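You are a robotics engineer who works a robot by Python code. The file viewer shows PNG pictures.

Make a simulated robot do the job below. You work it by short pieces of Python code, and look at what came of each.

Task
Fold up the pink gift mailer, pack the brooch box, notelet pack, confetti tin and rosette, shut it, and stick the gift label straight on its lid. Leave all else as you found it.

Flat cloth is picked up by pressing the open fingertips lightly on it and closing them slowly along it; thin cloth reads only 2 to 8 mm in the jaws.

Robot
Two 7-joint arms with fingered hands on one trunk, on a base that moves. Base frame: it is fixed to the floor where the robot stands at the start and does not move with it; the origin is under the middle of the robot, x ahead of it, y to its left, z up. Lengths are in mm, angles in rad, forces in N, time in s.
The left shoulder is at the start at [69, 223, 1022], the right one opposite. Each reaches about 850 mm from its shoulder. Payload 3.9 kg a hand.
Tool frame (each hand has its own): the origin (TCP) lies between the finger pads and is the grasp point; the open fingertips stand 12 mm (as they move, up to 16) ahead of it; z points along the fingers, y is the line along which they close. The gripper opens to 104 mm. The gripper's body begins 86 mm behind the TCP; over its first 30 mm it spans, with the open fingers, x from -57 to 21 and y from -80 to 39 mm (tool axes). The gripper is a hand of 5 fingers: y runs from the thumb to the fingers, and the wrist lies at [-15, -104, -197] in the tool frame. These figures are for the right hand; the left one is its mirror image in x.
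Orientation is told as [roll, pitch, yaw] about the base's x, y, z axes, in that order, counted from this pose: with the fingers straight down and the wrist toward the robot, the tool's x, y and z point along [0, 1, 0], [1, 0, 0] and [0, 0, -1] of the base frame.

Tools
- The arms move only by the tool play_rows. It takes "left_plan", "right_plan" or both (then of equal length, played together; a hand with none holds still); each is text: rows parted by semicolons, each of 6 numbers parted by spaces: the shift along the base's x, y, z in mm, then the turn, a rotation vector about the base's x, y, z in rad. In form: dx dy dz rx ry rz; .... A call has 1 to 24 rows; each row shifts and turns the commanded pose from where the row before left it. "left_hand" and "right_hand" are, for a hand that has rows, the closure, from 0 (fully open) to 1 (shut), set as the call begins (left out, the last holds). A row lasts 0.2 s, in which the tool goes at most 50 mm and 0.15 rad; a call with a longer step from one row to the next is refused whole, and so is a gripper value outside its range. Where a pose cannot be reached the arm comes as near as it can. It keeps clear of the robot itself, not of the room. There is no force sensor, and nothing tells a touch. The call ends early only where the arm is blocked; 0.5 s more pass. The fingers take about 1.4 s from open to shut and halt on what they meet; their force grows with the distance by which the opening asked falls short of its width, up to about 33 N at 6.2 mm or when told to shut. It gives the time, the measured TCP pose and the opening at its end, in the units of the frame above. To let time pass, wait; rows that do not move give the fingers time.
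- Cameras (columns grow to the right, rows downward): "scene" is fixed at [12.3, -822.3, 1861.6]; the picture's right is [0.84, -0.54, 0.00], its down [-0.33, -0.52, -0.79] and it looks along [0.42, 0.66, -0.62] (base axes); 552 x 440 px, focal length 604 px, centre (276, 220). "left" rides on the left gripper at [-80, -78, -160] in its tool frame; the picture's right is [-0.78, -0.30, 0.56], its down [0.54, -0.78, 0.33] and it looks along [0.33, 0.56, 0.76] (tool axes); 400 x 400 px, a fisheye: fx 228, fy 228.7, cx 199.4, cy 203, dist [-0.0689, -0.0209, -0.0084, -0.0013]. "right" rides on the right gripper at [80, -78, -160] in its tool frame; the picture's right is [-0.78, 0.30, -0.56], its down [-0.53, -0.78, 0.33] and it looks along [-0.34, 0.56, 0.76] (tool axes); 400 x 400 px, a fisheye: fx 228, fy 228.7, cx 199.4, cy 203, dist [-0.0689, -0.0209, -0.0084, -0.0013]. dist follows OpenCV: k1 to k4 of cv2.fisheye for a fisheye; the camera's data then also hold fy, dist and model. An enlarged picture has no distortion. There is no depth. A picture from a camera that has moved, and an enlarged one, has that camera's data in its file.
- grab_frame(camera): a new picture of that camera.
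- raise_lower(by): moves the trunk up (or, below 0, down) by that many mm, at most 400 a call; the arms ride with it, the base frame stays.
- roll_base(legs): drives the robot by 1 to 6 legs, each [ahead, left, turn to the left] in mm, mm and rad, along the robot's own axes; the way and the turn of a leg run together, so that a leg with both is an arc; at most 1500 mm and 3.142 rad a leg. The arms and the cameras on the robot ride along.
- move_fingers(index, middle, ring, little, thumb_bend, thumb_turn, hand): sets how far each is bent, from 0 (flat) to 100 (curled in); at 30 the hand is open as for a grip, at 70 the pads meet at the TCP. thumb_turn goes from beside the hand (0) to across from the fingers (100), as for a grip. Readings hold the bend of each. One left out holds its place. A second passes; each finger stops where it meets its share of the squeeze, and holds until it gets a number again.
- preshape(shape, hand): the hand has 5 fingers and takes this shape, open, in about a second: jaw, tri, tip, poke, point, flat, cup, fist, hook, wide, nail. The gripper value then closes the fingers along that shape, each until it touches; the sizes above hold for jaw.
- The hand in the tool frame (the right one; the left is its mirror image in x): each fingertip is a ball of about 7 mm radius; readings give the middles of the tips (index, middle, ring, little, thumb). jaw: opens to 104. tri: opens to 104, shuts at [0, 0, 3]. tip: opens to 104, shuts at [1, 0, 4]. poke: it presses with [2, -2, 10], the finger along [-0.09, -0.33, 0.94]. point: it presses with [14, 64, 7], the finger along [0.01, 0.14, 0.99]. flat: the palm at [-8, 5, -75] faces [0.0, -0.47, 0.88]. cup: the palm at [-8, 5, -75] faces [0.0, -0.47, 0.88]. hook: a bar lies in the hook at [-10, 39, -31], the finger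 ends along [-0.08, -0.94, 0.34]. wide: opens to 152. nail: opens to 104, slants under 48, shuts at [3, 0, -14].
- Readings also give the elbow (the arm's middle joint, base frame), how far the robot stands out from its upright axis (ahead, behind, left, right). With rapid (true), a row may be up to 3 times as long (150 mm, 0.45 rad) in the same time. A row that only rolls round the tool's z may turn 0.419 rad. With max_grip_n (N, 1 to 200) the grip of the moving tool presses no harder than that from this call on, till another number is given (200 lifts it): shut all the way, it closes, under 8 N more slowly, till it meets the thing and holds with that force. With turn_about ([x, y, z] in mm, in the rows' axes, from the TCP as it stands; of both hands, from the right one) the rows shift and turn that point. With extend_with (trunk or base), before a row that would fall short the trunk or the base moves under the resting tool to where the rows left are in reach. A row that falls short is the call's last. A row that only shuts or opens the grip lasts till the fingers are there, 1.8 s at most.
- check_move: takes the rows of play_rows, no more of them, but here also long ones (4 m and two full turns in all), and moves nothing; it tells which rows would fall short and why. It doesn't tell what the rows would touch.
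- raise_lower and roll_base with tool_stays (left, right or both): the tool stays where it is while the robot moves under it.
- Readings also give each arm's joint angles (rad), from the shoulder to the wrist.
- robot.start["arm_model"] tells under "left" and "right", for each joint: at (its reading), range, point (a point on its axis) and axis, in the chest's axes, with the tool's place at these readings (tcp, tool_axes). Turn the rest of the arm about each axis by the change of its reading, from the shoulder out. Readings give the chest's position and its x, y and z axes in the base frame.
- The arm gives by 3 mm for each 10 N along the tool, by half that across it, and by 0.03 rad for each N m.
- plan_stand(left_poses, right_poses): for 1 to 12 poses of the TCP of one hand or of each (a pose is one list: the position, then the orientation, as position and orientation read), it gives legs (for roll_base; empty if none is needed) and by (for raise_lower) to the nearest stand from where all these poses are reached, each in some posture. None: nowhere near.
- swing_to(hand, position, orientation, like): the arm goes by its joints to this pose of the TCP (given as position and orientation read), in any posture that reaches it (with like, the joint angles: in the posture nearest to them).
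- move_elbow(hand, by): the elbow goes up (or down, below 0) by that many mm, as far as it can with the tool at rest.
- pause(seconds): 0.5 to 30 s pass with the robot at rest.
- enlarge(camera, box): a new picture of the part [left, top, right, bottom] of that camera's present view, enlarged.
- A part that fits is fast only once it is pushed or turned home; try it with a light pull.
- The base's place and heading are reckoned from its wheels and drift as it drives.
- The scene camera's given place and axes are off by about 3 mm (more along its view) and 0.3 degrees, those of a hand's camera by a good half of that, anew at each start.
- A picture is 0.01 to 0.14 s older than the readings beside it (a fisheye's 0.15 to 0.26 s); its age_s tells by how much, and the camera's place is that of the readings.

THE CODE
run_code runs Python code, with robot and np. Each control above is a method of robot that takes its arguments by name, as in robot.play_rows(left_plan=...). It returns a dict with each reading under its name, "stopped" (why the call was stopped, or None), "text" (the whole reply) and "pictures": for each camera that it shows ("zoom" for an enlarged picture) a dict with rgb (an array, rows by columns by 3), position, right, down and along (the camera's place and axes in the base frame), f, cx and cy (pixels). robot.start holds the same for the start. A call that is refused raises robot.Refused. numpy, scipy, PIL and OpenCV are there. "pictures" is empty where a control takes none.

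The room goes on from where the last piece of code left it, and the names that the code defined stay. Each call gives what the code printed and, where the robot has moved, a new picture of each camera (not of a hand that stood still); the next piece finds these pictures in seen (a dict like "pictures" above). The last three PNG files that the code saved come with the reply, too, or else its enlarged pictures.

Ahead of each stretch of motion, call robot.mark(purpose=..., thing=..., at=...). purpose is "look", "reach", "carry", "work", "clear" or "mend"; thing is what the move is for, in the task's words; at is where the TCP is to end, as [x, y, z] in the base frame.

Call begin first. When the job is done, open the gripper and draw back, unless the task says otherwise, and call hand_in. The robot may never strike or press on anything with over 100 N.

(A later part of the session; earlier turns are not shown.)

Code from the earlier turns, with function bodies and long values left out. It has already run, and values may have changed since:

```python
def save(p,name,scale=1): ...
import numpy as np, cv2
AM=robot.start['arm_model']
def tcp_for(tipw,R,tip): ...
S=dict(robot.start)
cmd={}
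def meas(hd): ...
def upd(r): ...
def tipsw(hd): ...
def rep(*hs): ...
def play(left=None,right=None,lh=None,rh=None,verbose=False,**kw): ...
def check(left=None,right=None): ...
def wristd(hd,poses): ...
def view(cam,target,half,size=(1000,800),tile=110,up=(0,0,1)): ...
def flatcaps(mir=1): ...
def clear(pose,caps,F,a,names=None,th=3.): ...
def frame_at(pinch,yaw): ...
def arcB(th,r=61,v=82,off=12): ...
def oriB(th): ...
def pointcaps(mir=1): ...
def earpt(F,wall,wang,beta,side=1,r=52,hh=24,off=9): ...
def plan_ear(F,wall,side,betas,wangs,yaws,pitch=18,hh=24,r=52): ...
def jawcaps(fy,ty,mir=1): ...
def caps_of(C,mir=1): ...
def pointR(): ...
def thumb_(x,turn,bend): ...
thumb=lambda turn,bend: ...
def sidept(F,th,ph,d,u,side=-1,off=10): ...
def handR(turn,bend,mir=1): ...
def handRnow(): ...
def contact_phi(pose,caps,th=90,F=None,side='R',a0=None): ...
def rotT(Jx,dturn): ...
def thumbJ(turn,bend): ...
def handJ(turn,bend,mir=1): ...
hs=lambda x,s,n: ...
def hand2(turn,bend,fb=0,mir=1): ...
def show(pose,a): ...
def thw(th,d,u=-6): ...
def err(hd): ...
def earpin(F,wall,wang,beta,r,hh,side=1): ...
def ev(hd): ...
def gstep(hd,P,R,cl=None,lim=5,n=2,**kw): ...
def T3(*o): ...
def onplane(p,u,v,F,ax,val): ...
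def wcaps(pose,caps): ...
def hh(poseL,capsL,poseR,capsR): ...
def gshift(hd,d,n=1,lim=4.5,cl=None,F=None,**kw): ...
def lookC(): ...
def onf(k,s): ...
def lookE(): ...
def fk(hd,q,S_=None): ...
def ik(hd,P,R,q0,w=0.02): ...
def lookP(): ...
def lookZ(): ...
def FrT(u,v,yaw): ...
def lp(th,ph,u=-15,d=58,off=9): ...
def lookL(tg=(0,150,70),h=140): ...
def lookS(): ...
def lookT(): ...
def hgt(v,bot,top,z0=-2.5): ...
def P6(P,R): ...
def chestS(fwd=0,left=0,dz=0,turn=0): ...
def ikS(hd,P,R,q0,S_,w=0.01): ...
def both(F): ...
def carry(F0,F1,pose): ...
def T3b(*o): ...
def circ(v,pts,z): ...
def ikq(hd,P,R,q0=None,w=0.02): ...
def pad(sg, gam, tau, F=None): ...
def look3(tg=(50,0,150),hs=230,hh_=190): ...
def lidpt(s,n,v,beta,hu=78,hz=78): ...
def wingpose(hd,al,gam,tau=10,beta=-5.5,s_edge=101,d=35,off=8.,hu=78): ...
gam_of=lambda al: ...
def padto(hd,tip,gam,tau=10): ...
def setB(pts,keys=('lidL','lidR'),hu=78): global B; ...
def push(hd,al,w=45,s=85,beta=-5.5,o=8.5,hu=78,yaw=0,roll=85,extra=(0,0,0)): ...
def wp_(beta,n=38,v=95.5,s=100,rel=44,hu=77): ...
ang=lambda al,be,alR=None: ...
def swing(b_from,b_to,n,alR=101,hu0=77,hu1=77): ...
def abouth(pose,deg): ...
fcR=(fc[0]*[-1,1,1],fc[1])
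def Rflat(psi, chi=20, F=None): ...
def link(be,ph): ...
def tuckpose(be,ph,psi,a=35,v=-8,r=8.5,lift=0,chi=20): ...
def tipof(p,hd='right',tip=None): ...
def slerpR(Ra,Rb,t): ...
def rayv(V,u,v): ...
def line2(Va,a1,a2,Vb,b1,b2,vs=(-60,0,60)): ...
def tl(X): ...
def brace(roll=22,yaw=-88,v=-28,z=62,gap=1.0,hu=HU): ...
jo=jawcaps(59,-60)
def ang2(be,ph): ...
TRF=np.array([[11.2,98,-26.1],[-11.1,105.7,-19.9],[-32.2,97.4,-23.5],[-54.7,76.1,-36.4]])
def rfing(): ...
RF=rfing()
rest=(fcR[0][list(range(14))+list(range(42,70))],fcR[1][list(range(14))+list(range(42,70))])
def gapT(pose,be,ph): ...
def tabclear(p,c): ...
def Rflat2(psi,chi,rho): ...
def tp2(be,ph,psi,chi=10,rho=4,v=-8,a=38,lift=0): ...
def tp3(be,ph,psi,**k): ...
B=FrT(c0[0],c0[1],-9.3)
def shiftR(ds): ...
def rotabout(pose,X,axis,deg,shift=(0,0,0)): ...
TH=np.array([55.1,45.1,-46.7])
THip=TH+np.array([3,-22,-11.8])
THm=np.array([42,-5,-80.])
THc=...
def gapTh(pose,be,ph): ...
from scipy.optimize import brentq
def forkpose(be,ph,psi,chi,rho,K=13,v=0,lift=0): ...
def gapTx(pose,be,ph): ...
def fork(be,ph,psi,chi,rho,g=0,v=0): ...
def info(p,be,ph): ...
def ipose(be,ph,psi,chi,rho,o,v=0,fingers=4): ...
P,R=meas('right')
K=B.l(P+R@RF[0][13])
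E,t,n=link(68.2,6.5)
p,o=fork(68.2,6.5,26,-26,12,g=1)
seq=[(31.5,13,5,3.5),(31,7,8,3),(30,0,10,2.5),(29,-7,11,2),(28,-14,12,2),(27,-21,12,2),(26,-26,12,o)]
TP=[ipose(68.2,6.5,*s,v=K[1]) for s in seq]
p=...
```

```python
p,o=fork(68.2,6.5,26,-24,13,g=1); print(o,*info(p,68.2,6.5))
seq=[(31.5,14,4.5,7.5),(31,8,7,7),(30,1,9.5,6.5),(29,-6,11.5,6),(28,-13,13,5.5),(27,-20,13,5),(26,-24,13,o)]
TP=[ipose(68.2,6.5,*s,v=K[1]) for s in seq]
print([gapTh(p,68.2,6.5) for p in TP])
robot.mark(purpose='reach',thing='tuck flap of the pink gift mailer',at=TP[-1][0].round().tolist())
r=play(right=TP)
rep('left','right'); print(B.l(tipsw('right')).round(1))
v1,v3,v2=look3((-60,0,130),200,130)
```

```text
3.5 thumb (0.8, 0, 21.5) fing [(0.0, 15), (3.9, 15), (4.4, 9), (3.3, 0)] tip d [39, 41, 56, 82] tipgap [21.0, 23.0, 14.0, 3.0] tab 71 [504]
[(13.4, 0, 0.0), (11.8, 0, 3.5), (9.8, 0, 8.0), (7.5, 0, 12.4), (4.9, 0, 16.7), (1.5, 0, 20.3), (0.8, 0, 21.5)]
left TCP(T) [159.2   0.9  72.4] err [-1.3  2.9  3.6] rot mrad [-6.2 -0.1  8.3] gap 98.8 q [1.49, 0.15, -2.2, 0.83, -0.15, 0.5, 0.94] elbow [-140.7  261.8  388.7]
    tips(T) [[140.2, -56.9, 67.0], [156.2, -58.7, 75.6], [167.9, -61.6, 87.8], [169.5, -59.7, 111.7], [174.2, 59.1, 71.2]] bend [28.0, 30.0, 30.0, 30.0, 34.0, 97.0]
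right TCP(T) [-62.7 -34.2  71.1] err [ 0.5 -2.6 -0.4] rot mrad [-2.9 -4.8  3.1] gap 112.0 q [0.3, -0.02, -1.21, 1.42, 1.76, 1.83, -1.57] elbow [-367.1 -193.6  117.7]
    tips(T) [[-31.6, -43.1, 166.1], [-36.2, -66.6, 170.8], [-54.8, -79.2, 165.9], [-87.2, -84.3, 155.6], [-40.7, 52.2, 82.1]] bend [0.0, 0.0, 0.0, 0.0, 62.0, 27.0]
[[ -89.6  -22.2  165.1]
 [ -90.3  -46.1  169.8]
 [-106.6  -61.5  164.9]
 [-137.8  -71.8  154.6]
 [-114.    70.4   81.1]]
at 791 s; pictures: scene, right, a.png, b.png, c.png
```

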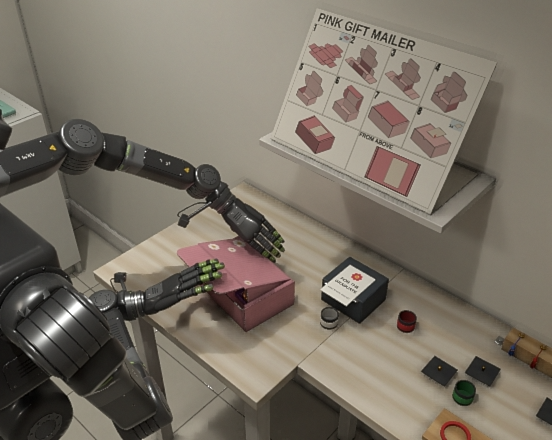

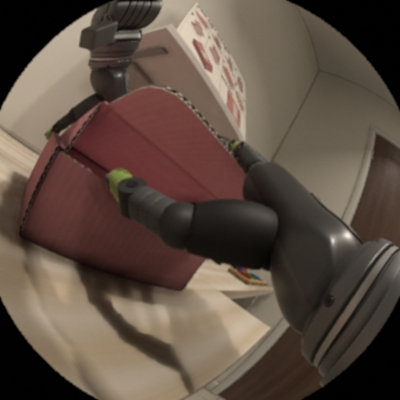

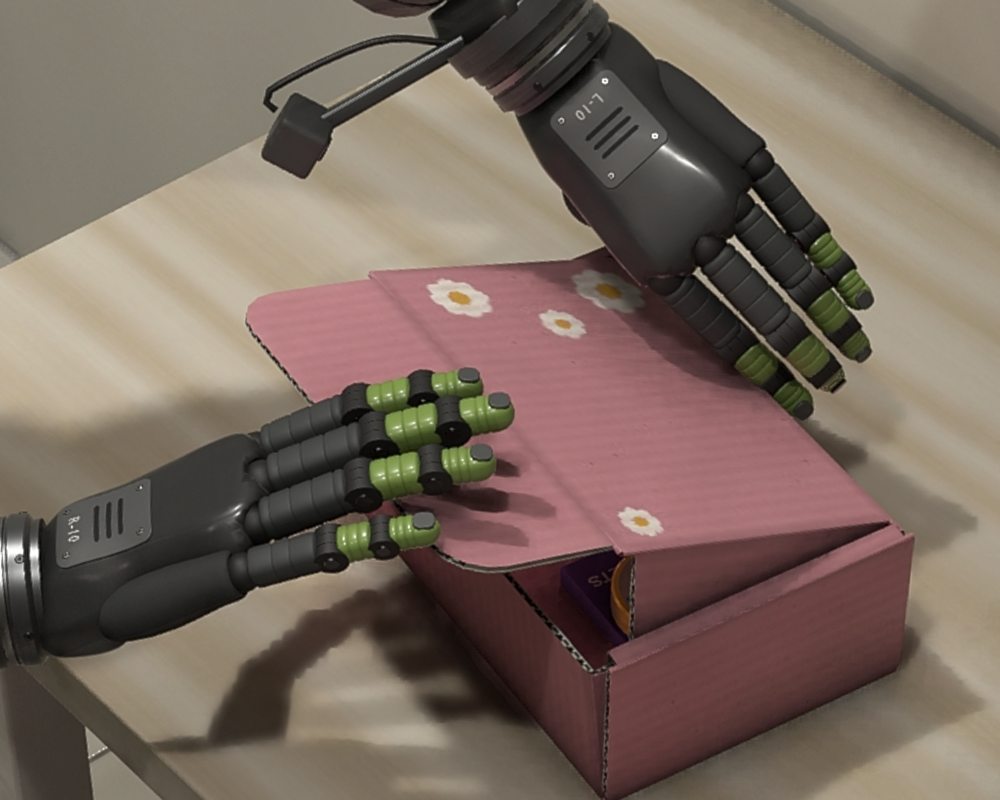

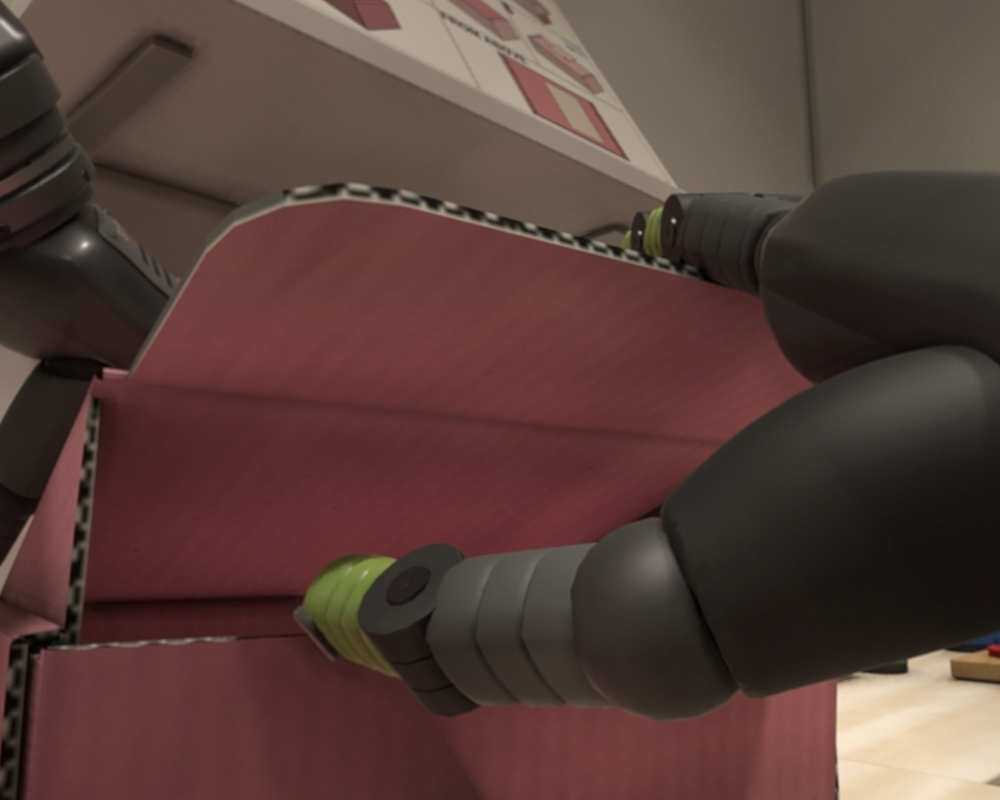

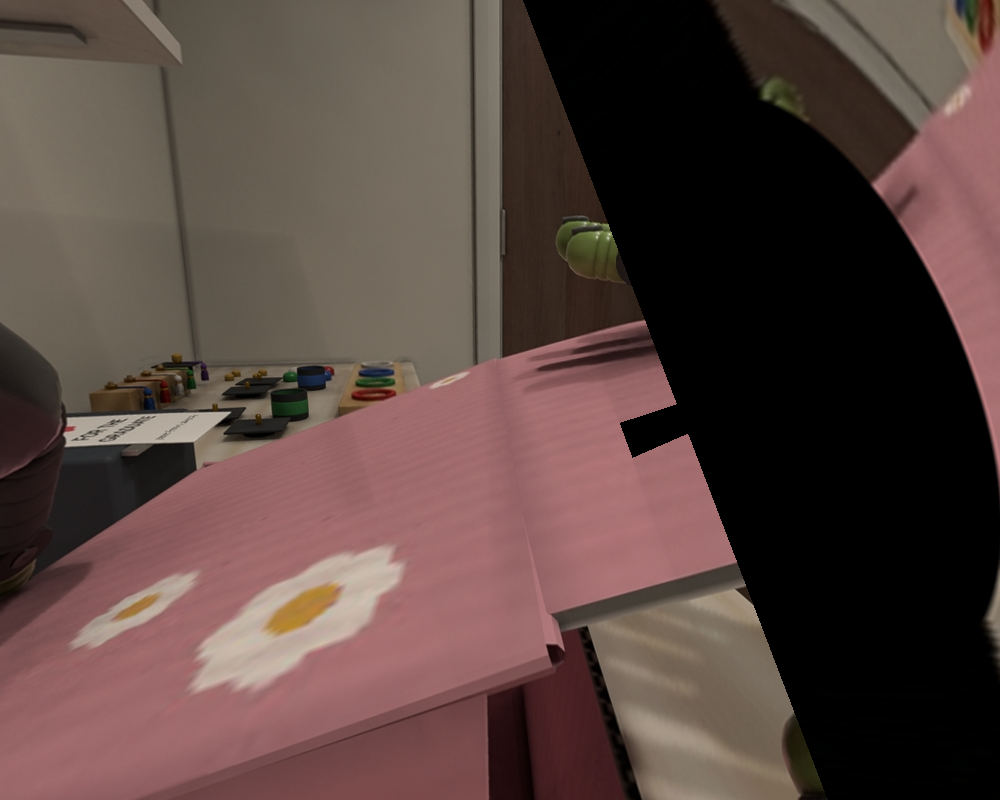

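```python
print(S['right_bend'],S['right_fingertips'])
fv=np.array([0,.882,.471]); nv=np.array([0,-.471,.882])
for nm,x in (('now',S['right_fingertips'][4]),('flat',[41,56.9,-46.5]),('mid',[55.1,45.1,-46.7]),('jaw open',[0,-60,2]),('jaw shut',[0,-8,3]),('index tip',TRF[0]),('index PIP',RF[0][13]),('index MCP',RF[0][20])):
    x=np.array(x,float); print(nm,x[0].round(1),(x@fv).round(1),(x@nv).round(1))
print([k for k in robot.start.keys()])
print({k:(v if len(str(v))<300 else '...') for k,v in AM['right'].items()})
P,R=meas('right')
for nm,a_ in (('IP',(405,585)),):
    for vv in (55,65,75): X=onplane(v3,*a_,B,1,vv); print(nm,X.round(0),(R.T@(B.w(X)-P)).round(0))
```

```text
[0.0, 0.0, 0.0, 0.0, 62.0, 27.0] [[10.6, 96.4, -26.0], [-11.1, 105.7, -19.9], [-32.2, 97.4, -23.5], [-55.4, 76.1, -37.3], [82.6, -8.4, -34.2]]
now 82.6 -23.5 -26.2
flat 41.0 28.3 -67.8
mid 55.1 17.8 -62.4
jaw open 0.0 -52.0 30.0
jaw shut 0.0 -5.6 6.4
index tip 11.2 74.1 -69.2
index PIP 9.6 31.0 -83.4
index MCP 8.2 -9.8 -83.3
['stopped', 'text', 'clock', 'left_position', 'left_orientation', 'left_finger_gap', 'left_shape', 'left_bend', 'left_fingertips', 'left_joint angles', 'left_elbow', 'right_position', 'right_orientation', 'right_finger_gap', 'right_shape', 'right_bend', 'right_fingertips', 'right_joint angles', 'right_elbow', 'trunk travel left (down, up)', 'robot x, y, heading', 'stands out', 'chest position', 'chest axes', 'pictures', 'arm_model']
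{'at': [0.02234, 2.23786, 0.47176, 2.22425, 1.66731, -0.94562, 1.04214], 'range': [[-1.15192, 2.96706], [-0.40143, 2.56563], [-2.56563, 2.56563], [0.03491, 2.51327], [-2.86234, 2.86234], [-2.00713, 2.00713], [-3.00197, 3.00197]], 'point': [[37.9, -152.8, 0.4], [37.9, -222.3, 0.5], [36.4, -299.5, 61.3], [50.6, -473.9, 210.8], [129.7, -415.2, 217.9], [275.6, -271.1, 202.3], [317.1, -271.1, 166.2]], 'axis': [[-0.0002, -1.0, 0.0007], [-0.9997, 0.0001, -0.0242], [-0.0151, -0.7852, 0.619], [-0.4712, 0.5516, 0.6882], [0.7094, 0.7007, -0.0758], [0.567, -0.5036, 0.6519], [0.7546, 0.0002, -0.6562]], 'slides': [False, False, False, False, False, False, False], 'tcp': [418.7, -256.1, 31.1], 'tool_axes': [[-0.0008, 1.0, -0.0006], [0.9782, 0.0009, 0.2077], [0.2077, -0.0004, -0.9782]]}
IP [-108.   55.   86.] [ 71.   2. -27.]
IP [-126.   65.   86.] [ 72.  -8. -44.]
IP [-143.   75.   87.] [ 73. -18. -61.]
at 791 s; pictures: none, as the robot has not moved
```

```python
TH=np.array([41,56.9,-46.5]); THip=TH+np.array([5,-21,-11.5]); THm=np.array([38,0,-78.])
THc=(np.array([TH*(1-t)+THip*t for t in np.linspace(0,1,6)]+[THip*(1-t)+THm*t for t in np.linspace(0,1,6)]),THc[1])
print(gapTh(meas('right'),68.2,6.5))
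robot.mark(purpose='work',thing='tuck flap of the pink gift mailer',at=cmd['right'][0].round().tolist())
r=upd(robot.preshape(shape='flat',hand='right'))
print(S['clock'],S['right_bend'],S['right_fingertips'])
rep('left','right'); print(B.l(tipsw('right')).round(1))
v1,v3,v2=look3((-60,0,130),200,130)
```

```text
(-8.3, 0, 19.0)
792.0 [0.0, 0.0, 0.0, 0.0, 32.0, 8.0] [[11.4, 98.4, -26.7], [-11.1, 105.7, -19.9], [-32.2, 97.4, -23.5], [-55.4, 76.1, -37.3], [56.9, 47.7, -43.7]]
left TCP(T) [159.1   0.6  72.3] err [-1.4  2.6  3.5] rot mrad [-6.   0.9  7.3] gap 98.8 q [1.49, 0.14, -2.2, 0.82, -0.15, 0.51, 0.94] elbow [-141.9  259.7  391.5]
    tips(T) [[141.0, -56.9, 67.3], [156.1, -59.0, 75.5], [167.8, -61.9, 87.7], [169.4, -60.0, 111.6], [174.2, 58.8, 71.1]] bend [28.0, 30.0, 30.0, 30.0, 34.0, 97.0]
right TCP(T) [-63.1 -33.2  70.7] err [ 0.1 -1.7 -0.8] rot mrad [-13.1   7.2   8.7] gap 0.1 q [0.3, -0.02, -1.22, 1.43, 1.76, 1.83, -1.58] elbow [-364.7 -193.2  118.9]
    tips(T) [[-29.9, -40.7, 167.5], [-35.2, -64.5, 170.4], [-53.8, -77.3, 165.8], [-86.3, -82.6, 156.0], [-37.6, 20.2, 133.3]] bend [0.0, 0.0, 0.0, 0.0, 32.0, 8.0]
[[ -88.3  -19.5  166.5]
 [ -89.7  -43.9  169.4]
 [-105.9  -59.5  164.8]
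 [-137.1  -70.   155. ]
 [-105.7   39.3  132.3]]
at 792 s; pictures: scene, right, a.png, b.png, c.png
```

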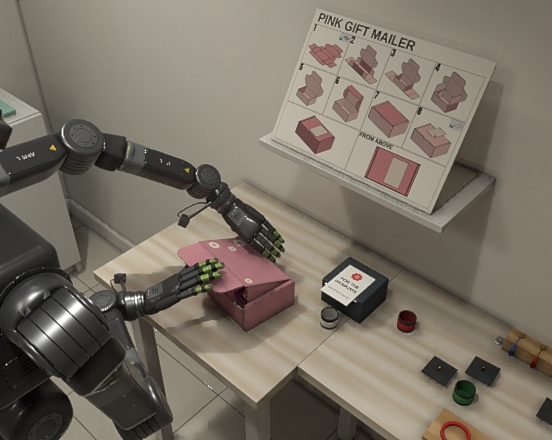

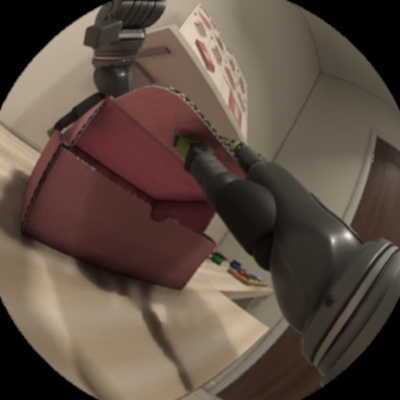

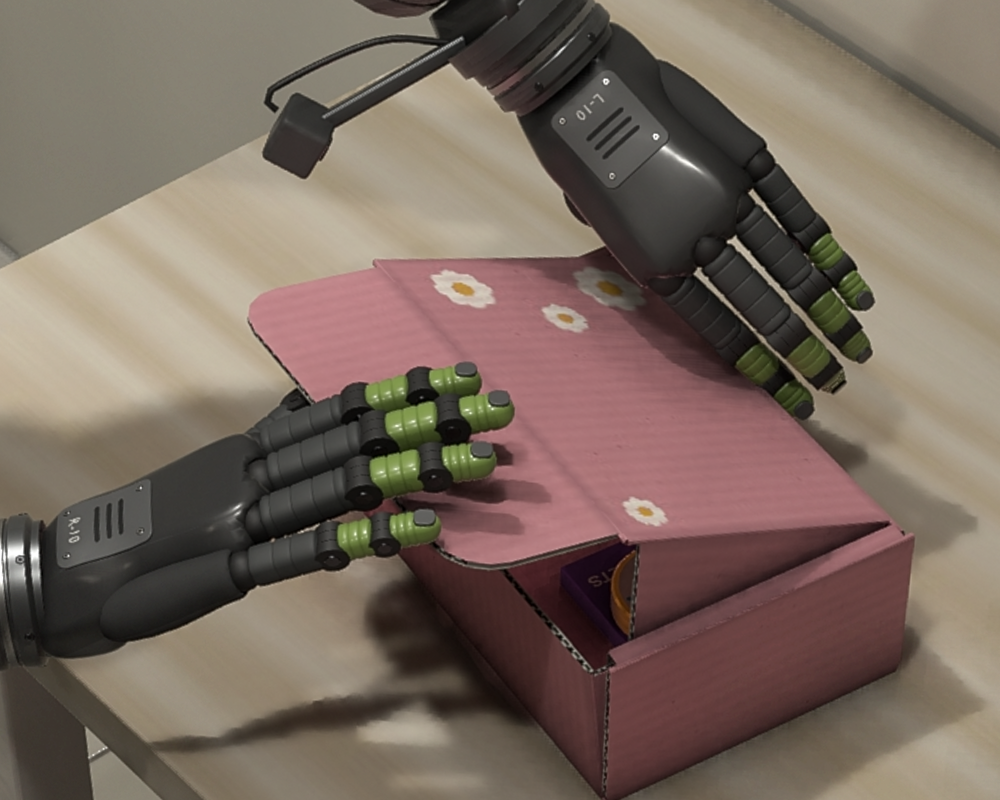

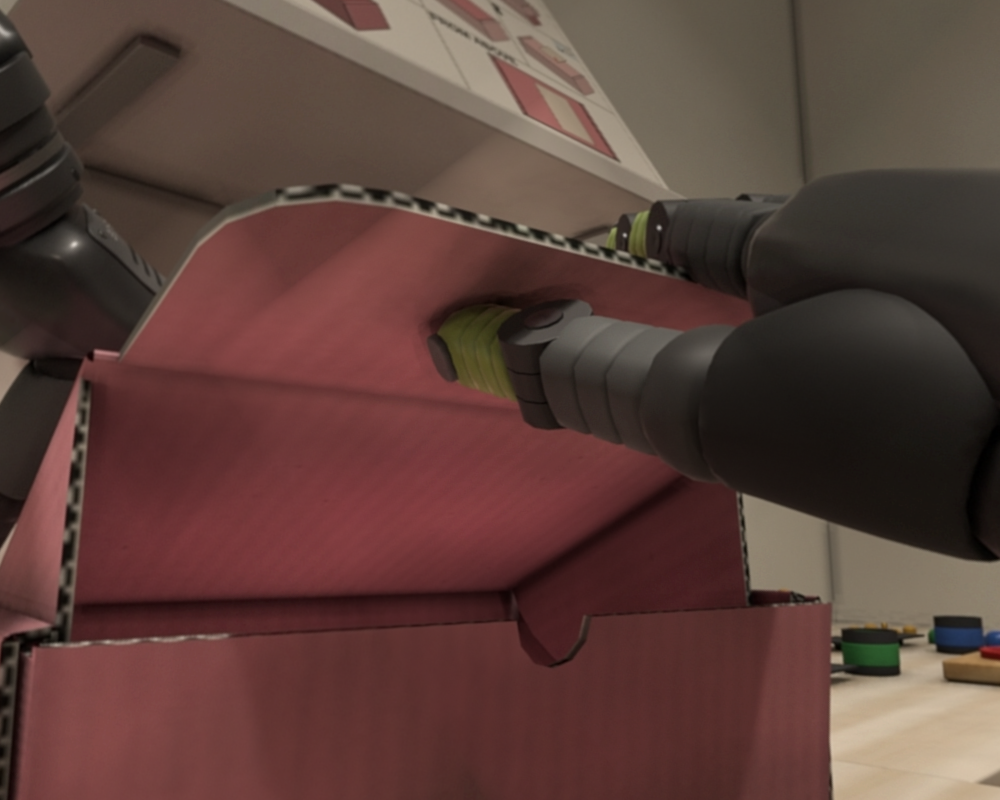

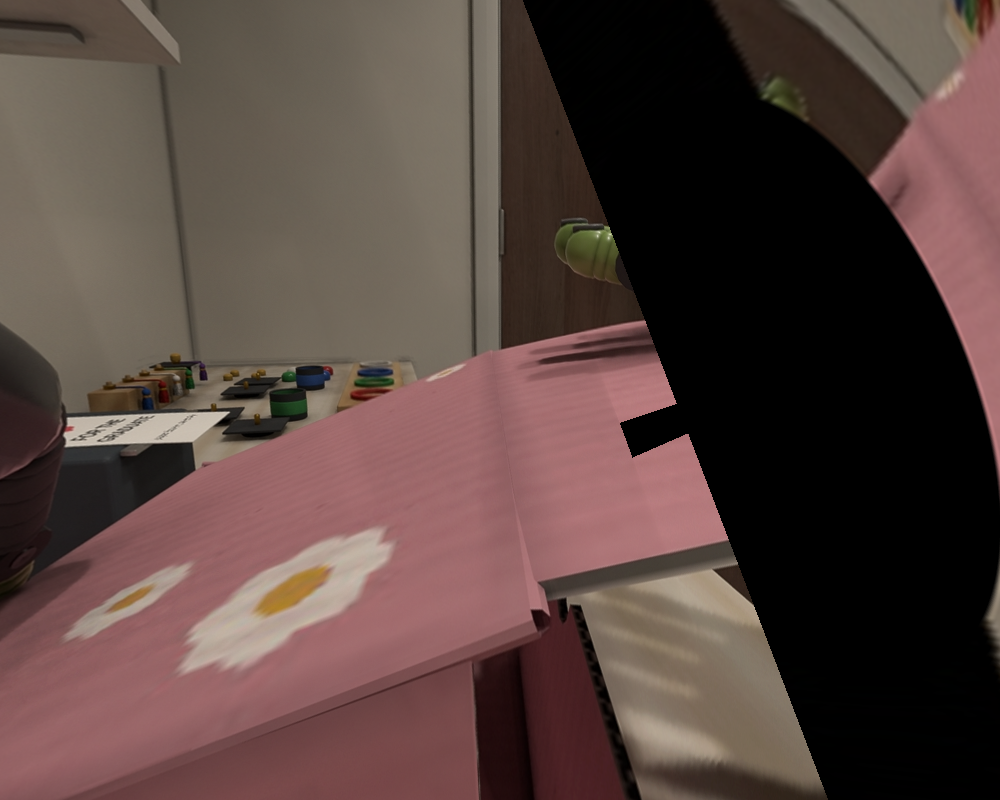

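```python
p0=cmd['right']
TP=[rotabout(p0,(-128.5,0,148.5),B.R[:,1],-a_,(du,0,0)) for a_,du in ((3,1),(8,3.5),(13,7),(16,10))]
print([tabclear(p,rest) for p in TP])
r=play(right=TP)
print(S['clock'],S['right_bend'],S['right_fingertips'])
rep('left','right'); print(B.l(tipsw('right')).round(1))
v1,v3,v2=look3((-60,0,130),200,130)
```

```text
[63, 49, 35, 25]
793.4 [1.0, 0.0, 0.0, 0.0, 70.0, 2.0] [[10.8, 94.7, -24.6], [-11.1, 105.7, -19.9], [-32.2, 97.4, -23.5], [-55.4, 76.1, -37.3], [42.7, 52.2, -42.2]]
left TCP(T) [159.8   0.7  71. ] err [-0.8  2.6  2.2] rot mrad [-6.2  4.1  3.3] gap 98.8 q [1.49, 0.15, -2.2, 0.83, -0.15, 0.51, 0.94] elbow [-139.5  257.8  388.3]
    tips(T) [[141.0, -57.5, 66.1], [156.5, -58.9, 74.2], [168.2, -61.9, 86.4], [169.9, -60.0, 110.3], [175.1, 58.8, 69.7]] bend [28.0, 30.0, 30.0, 30.0, 34.0, 97.0]
right TCP(T) [-32.  -37.5  76.5] err [ 0.4 -0.9  0.4] rot mrad [-14.    6.8   8.6] gap 95.8 q [0.41, -0.04, -1.31, 1.16, 1.7, 1.9, -1.3] elbow [-333.4 -183.8  131.4]
    tips(T) [[-25.9, -41.1, 174.7], [-32.4, -64.3, 181.3], [-49.0, -77.4, 172.4], [-77.6, -83.5, 154.3], [-30.3, 5.2, 143.6]] bend [1.0, 0.0, 0.0, 0.0, 70.0, 2.0]
[[ -84.2  -19.3  173.7]
 [ -86.9  -43.2  180.3]
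 [-101.2  -58.8  171.4]
 [-128.4  -69.5  153.3]
 [ -96.1   25.7  142.6]]
at 794 s; pictures: scene, right, a.png, b.png, c.png
```

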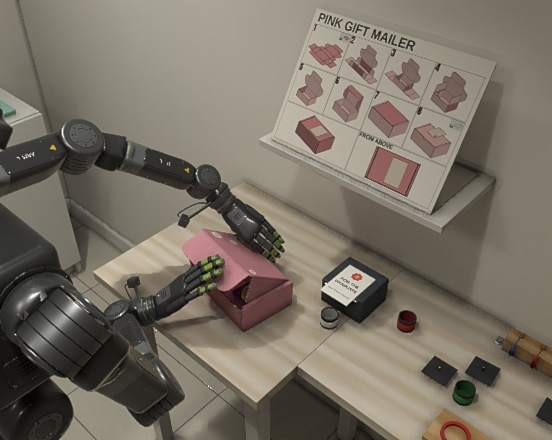

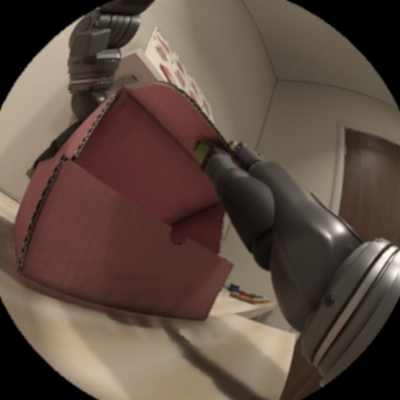

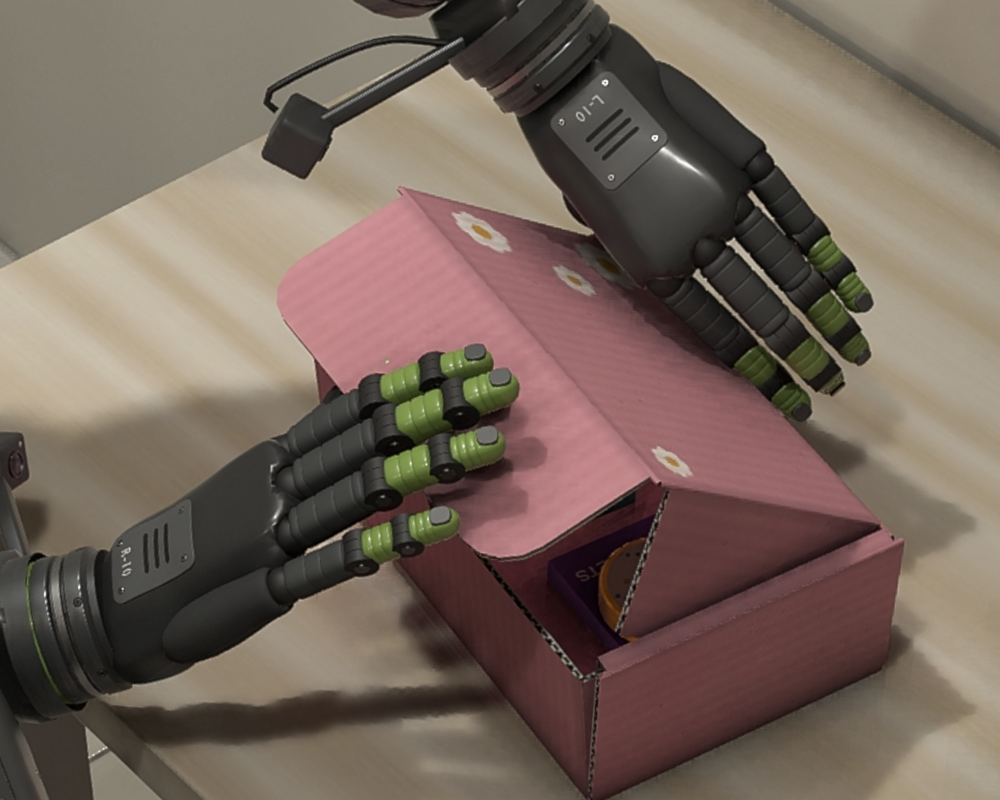

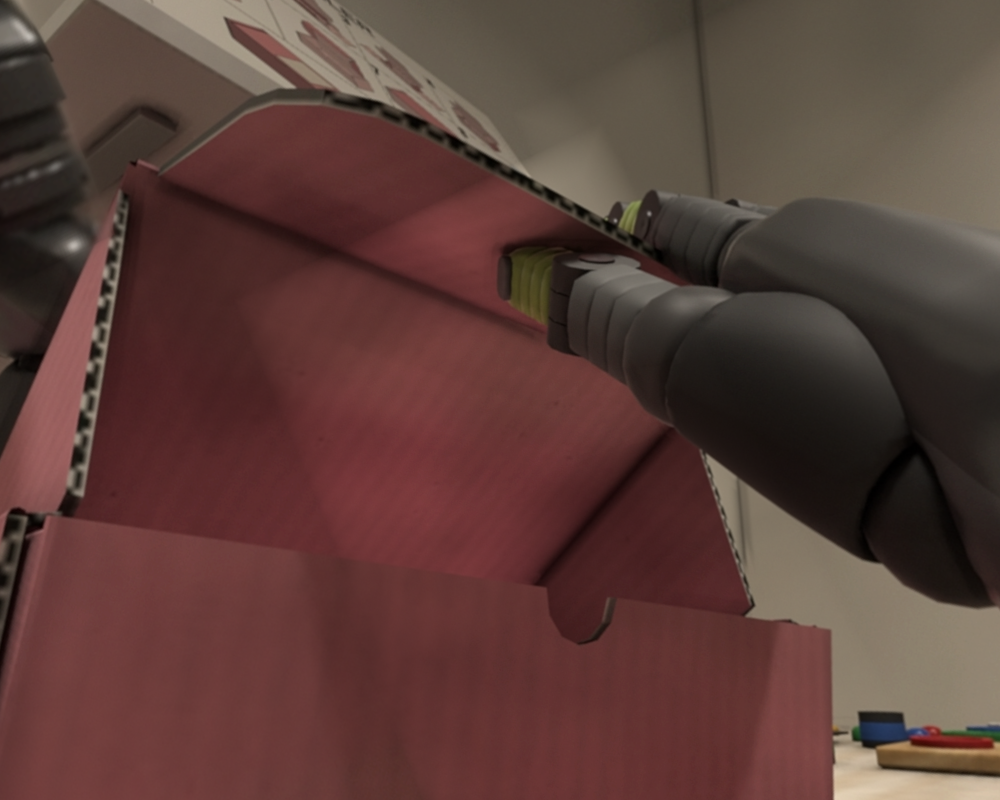

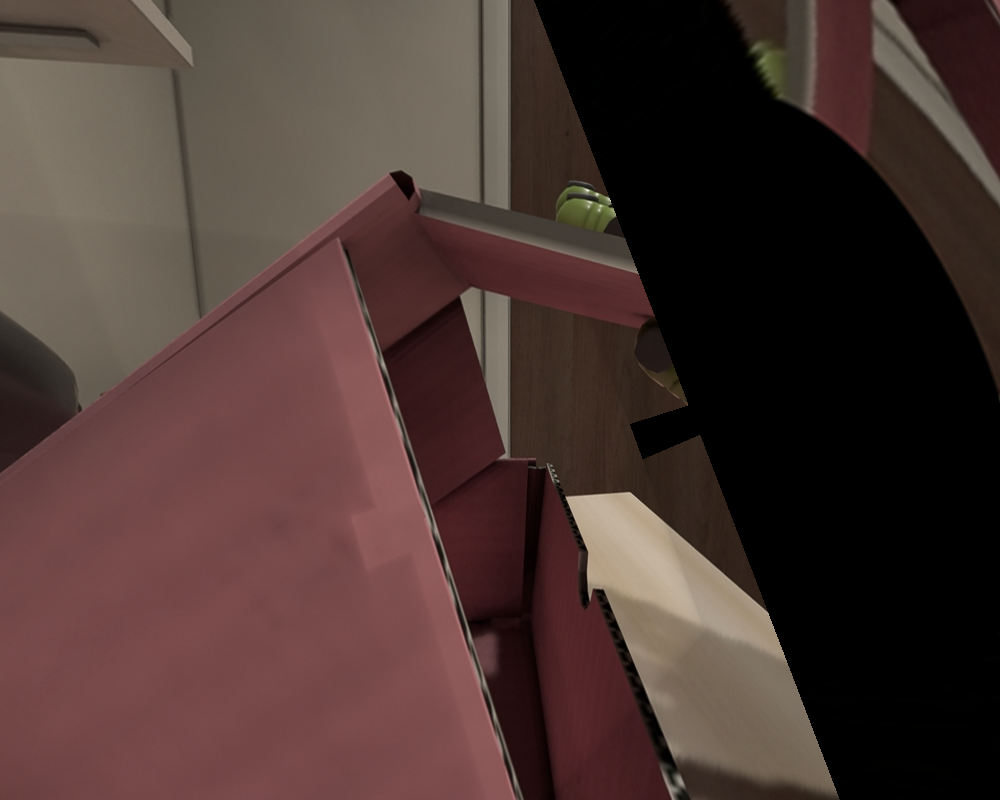

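```python
pts=dict(
lidL=T3((v1,401,189),(v3,134,163),(v2,402,182)),
lidR=T3((v1,658,484),(v2,469,288)),
fR=T3((v1,585,678),(v3,831,630),(v2,552,464)),
notchL=T3((v3,547,588),(v2,600,589)),
wR=T3((v1,618,630),(v3,752,607),(v2,504,456)),
)
for k,v in pts.items(): print(k,v)
print('bR',onplane(v1,902,541,B,2,78),'hingeR',onplane(v1,879,526,B,2,77),'bottom FR',onplane(v1,592,798,B,2,-2.5),'bottom BR',onplane(v1,887,667,B,2,-2.5))
print(line2(v1,(283,320),(478,550),v3,(400,116),(620,234)))
print('fL',onplane(v3,28,532,B,1,104))
vd=view('right',B.w((-75,50,20)),130); save(vd['rgb'],'a.png')
```

```text
lidL (array([-49.2,  94.4, 166.9]), array([1.6, 1.7, 0.4]))
lidR (array([-49.7, -98. , 158.3]), array([0.1, 0.1]))
fR (array([ -86.5, -105.7,   76.8]), array([1.5, 2.1, 1.3]))
notchL (array([-85.9,   8.7,  80.2]), array([0.6, 0.6]))
wR (array([-65.1, -97.1,  84. ]), array([1.7, 2.3, 0.9]))
bR [  64.3 -108.1   78. ] hingeR [ 62.2 -95.4  77. ] bottom FR [-77.2 -99.8  -2.5] bottom BR [  67.9 -103.    -2.5]
[array([-118.7,  -60. ,  143.9]), array([-119. ,   -0. ,  145.3]), array([-119.3,   60. ,  146.7])]
fL [-66.  104.   83.7]
at 794 s; pictures: a.png
```

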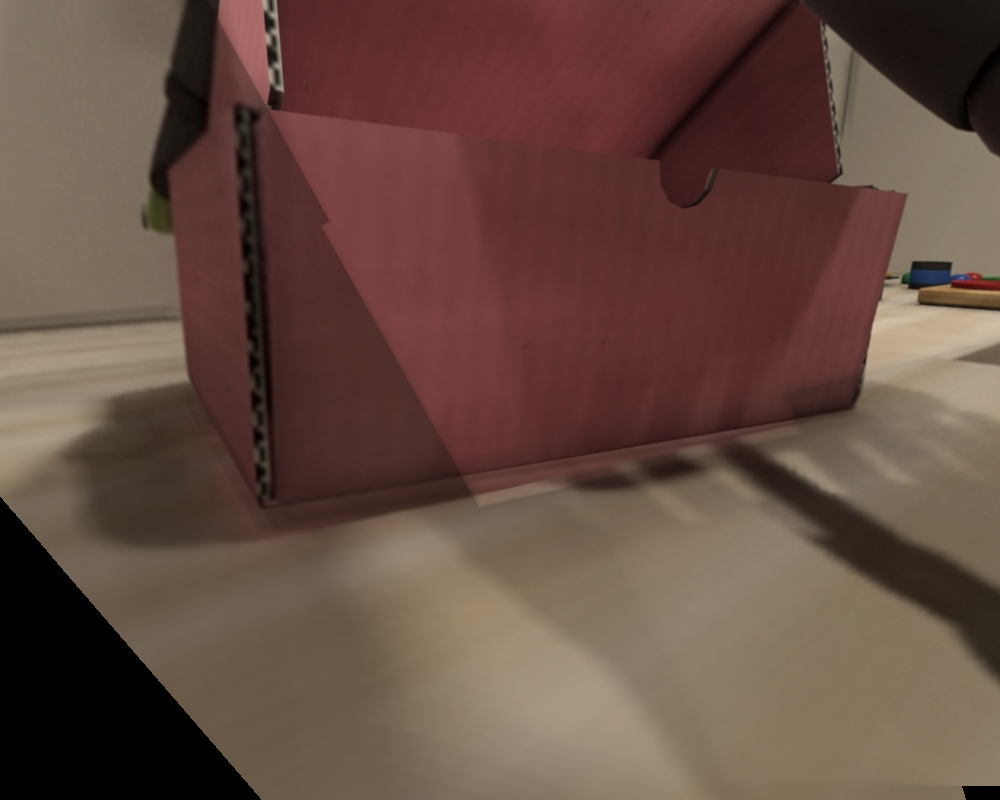

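```python
p0=cmd['right']
TP=[rotabout(p0,(-119,0,145.3),B.R[:,1],-a_,(du,0,dz)) for a_,du,dz in ((0,4,-1),(0,11,-3),(0,18,-4),(0.5,25,-3.5),(1,30,-3))]
print([tabclear(p,rest) for p in TP])
if 'every row' in check(right=TP)['text']:
    r=play(right=TP)
    print(S['clock'],S['right_bend'],S['right_fingertips'])
    rep('left','right'); print(B.l(tipsw('right')).round(1))
    v1,v3,v2=look3((-40,0,130),200,130)
```

```text
[22, 17, 13, 8, 4]
every row is in reach
right fingertips at the last pose, as now bent (base frame): [[470.0, 98.0, 955.0], [469.0, 74.0, 961.0], [455.0, 57.0, 951.0], [431.0, 44.0, 932.0], [452.0, 138.0, 926.0]]
795.6 [0.0, 0.0, 0.0, 0.0, 70.0, 2.0] [[11.9, 98.8, -27.9], [-11.1, 105.7, -19.9], [-32.2, 97.4, -23.5], [-55.4, 76.1, -37.3], [36.7, 58.8, -49.1]]
left TCP(T) [159.9   2.1  69.1] err [-0.6  4.   0.3] rot mrad [1.6 2.1 6.3] gap 98.8 q [1.49, 0.14, -2.21, 0.82, -0.15, 0.51, 0.94] elbow [-137.7  260.7  387.5]
    tips(T) [[141.5, -55.3, 64.1], [156.8, -57.5, 71.8], [168.5, -60.6, 84.0], [170.2, -58.8, 107.9], [175.1, 60.2, 68.3]] bend [28.0, 30.0, 30.0, 30.0, 34.0, 97.0]
right TCP(T) [ -2.1 -42.9  74.5] err [-0.6 -1.3  0.9] rot mrad [-9.3 -8.2  0.7] gap 0.0 q [0.5, -0.06, -1.35, 1.03, 1.79, 1.9, -1.2] elbow [-307.3 -178.2  145. ]
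    tips(T) [[-0.5, -45.2, 177.8], [-6.1, -69.9, 179.1], [-22.6, -82.8, 169.7], [-50.6, -88.7, 150.7], [-10.2, -3.4, 149.2]] bend [0.0, 0.0, 0.0, 0.0, 70.0, 2.0]
[[ -58.5  -19.2  176.8]
 [ -60.1  -44.5  178.1]
 [ -74.2  -59.9  168.7]
 [-100.9  -70.2  149.7]
 [ -74.8   20.5  148.2]]
at 796 s; pictures: scene, right, a.png, b.png, c.png
```

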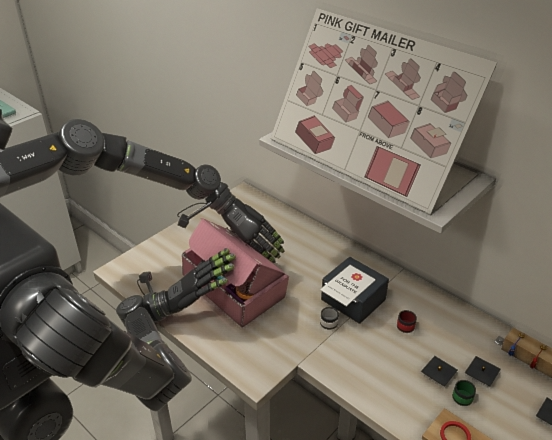

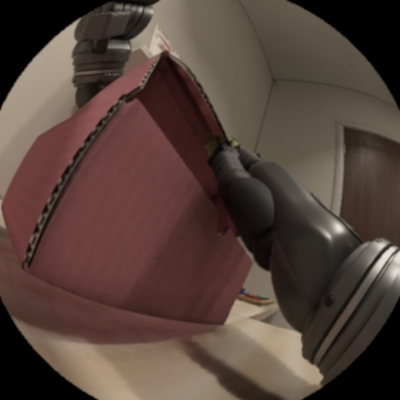

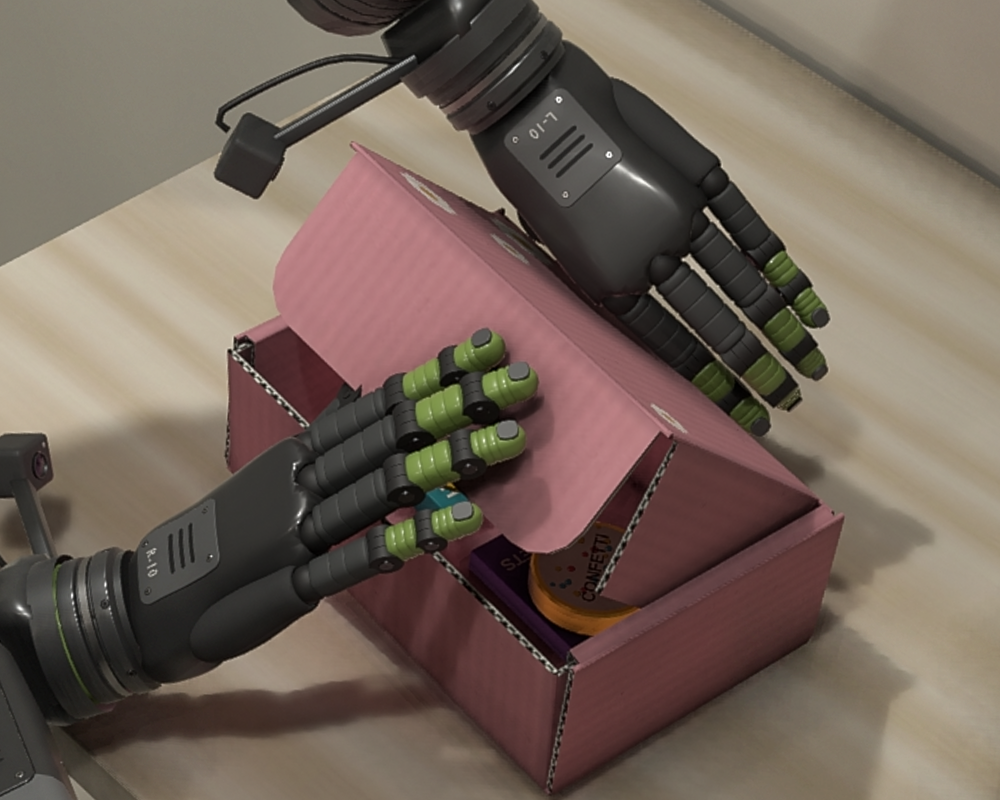

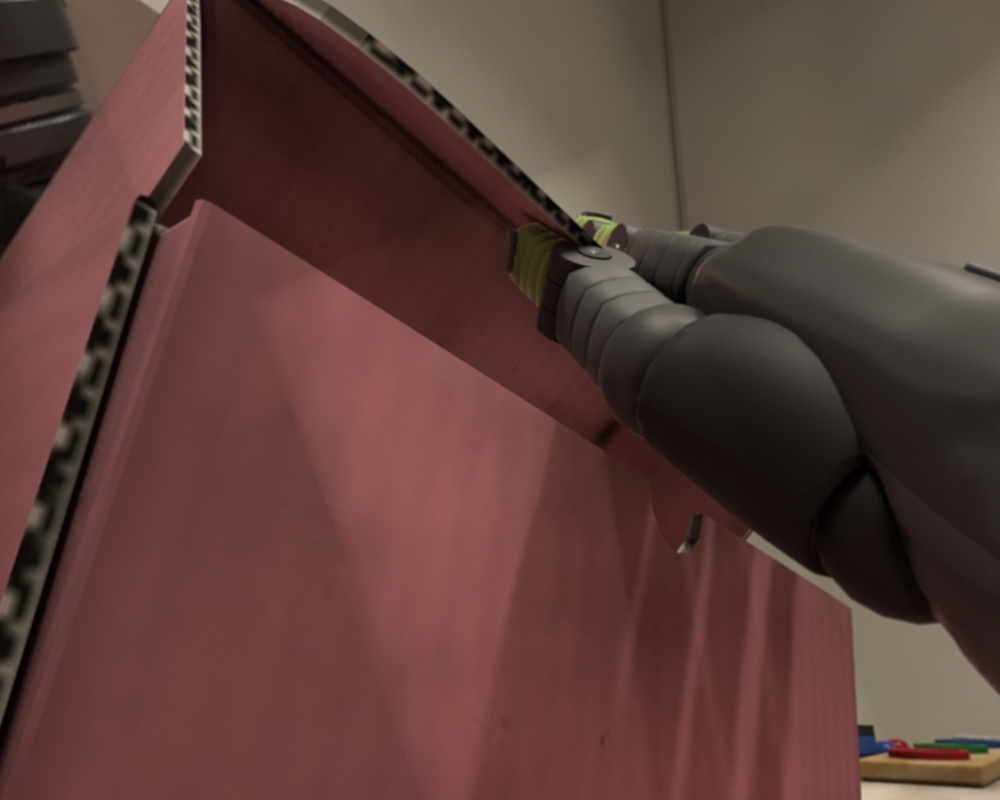

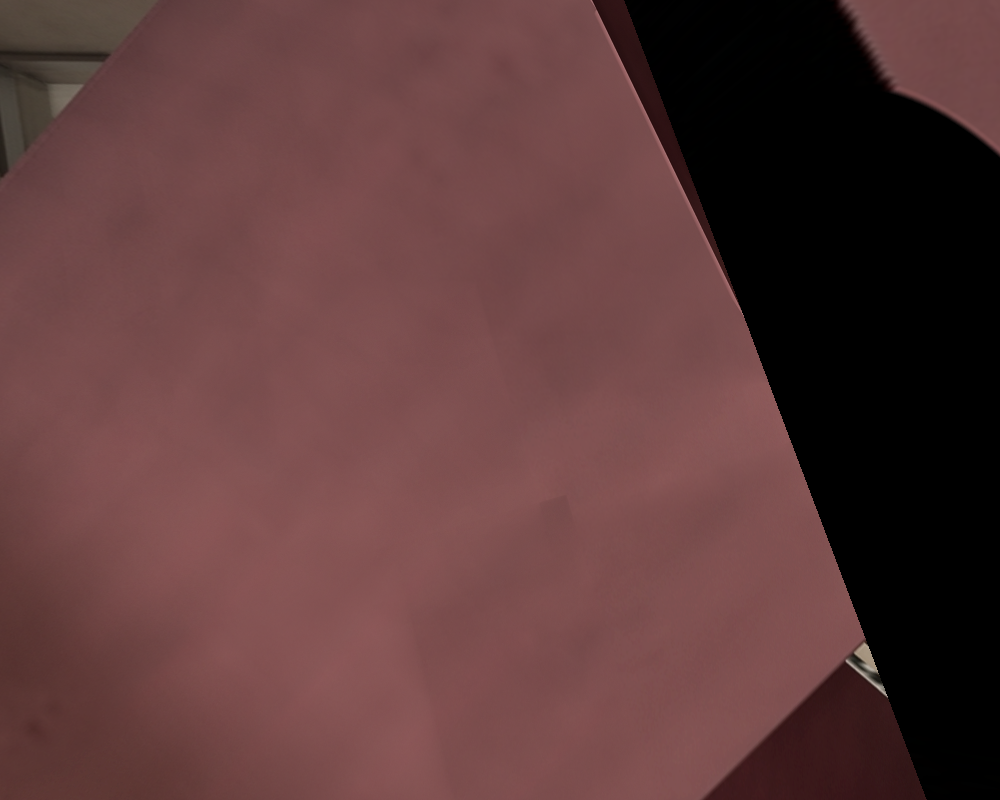

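```python
vr=view('right',B.w((-70,40,90)),260); save(vr['rgb'],'a.png')
vl=view('left',B.w((20,100,110)),130); save(vl['rgb'],'b.png')
vs=view('scene',B.w((-10,0,90)),200); save(vs['rgb'],'c.png')
```

```text
at 796 s; pictures: a.png, b.png, c.png
```

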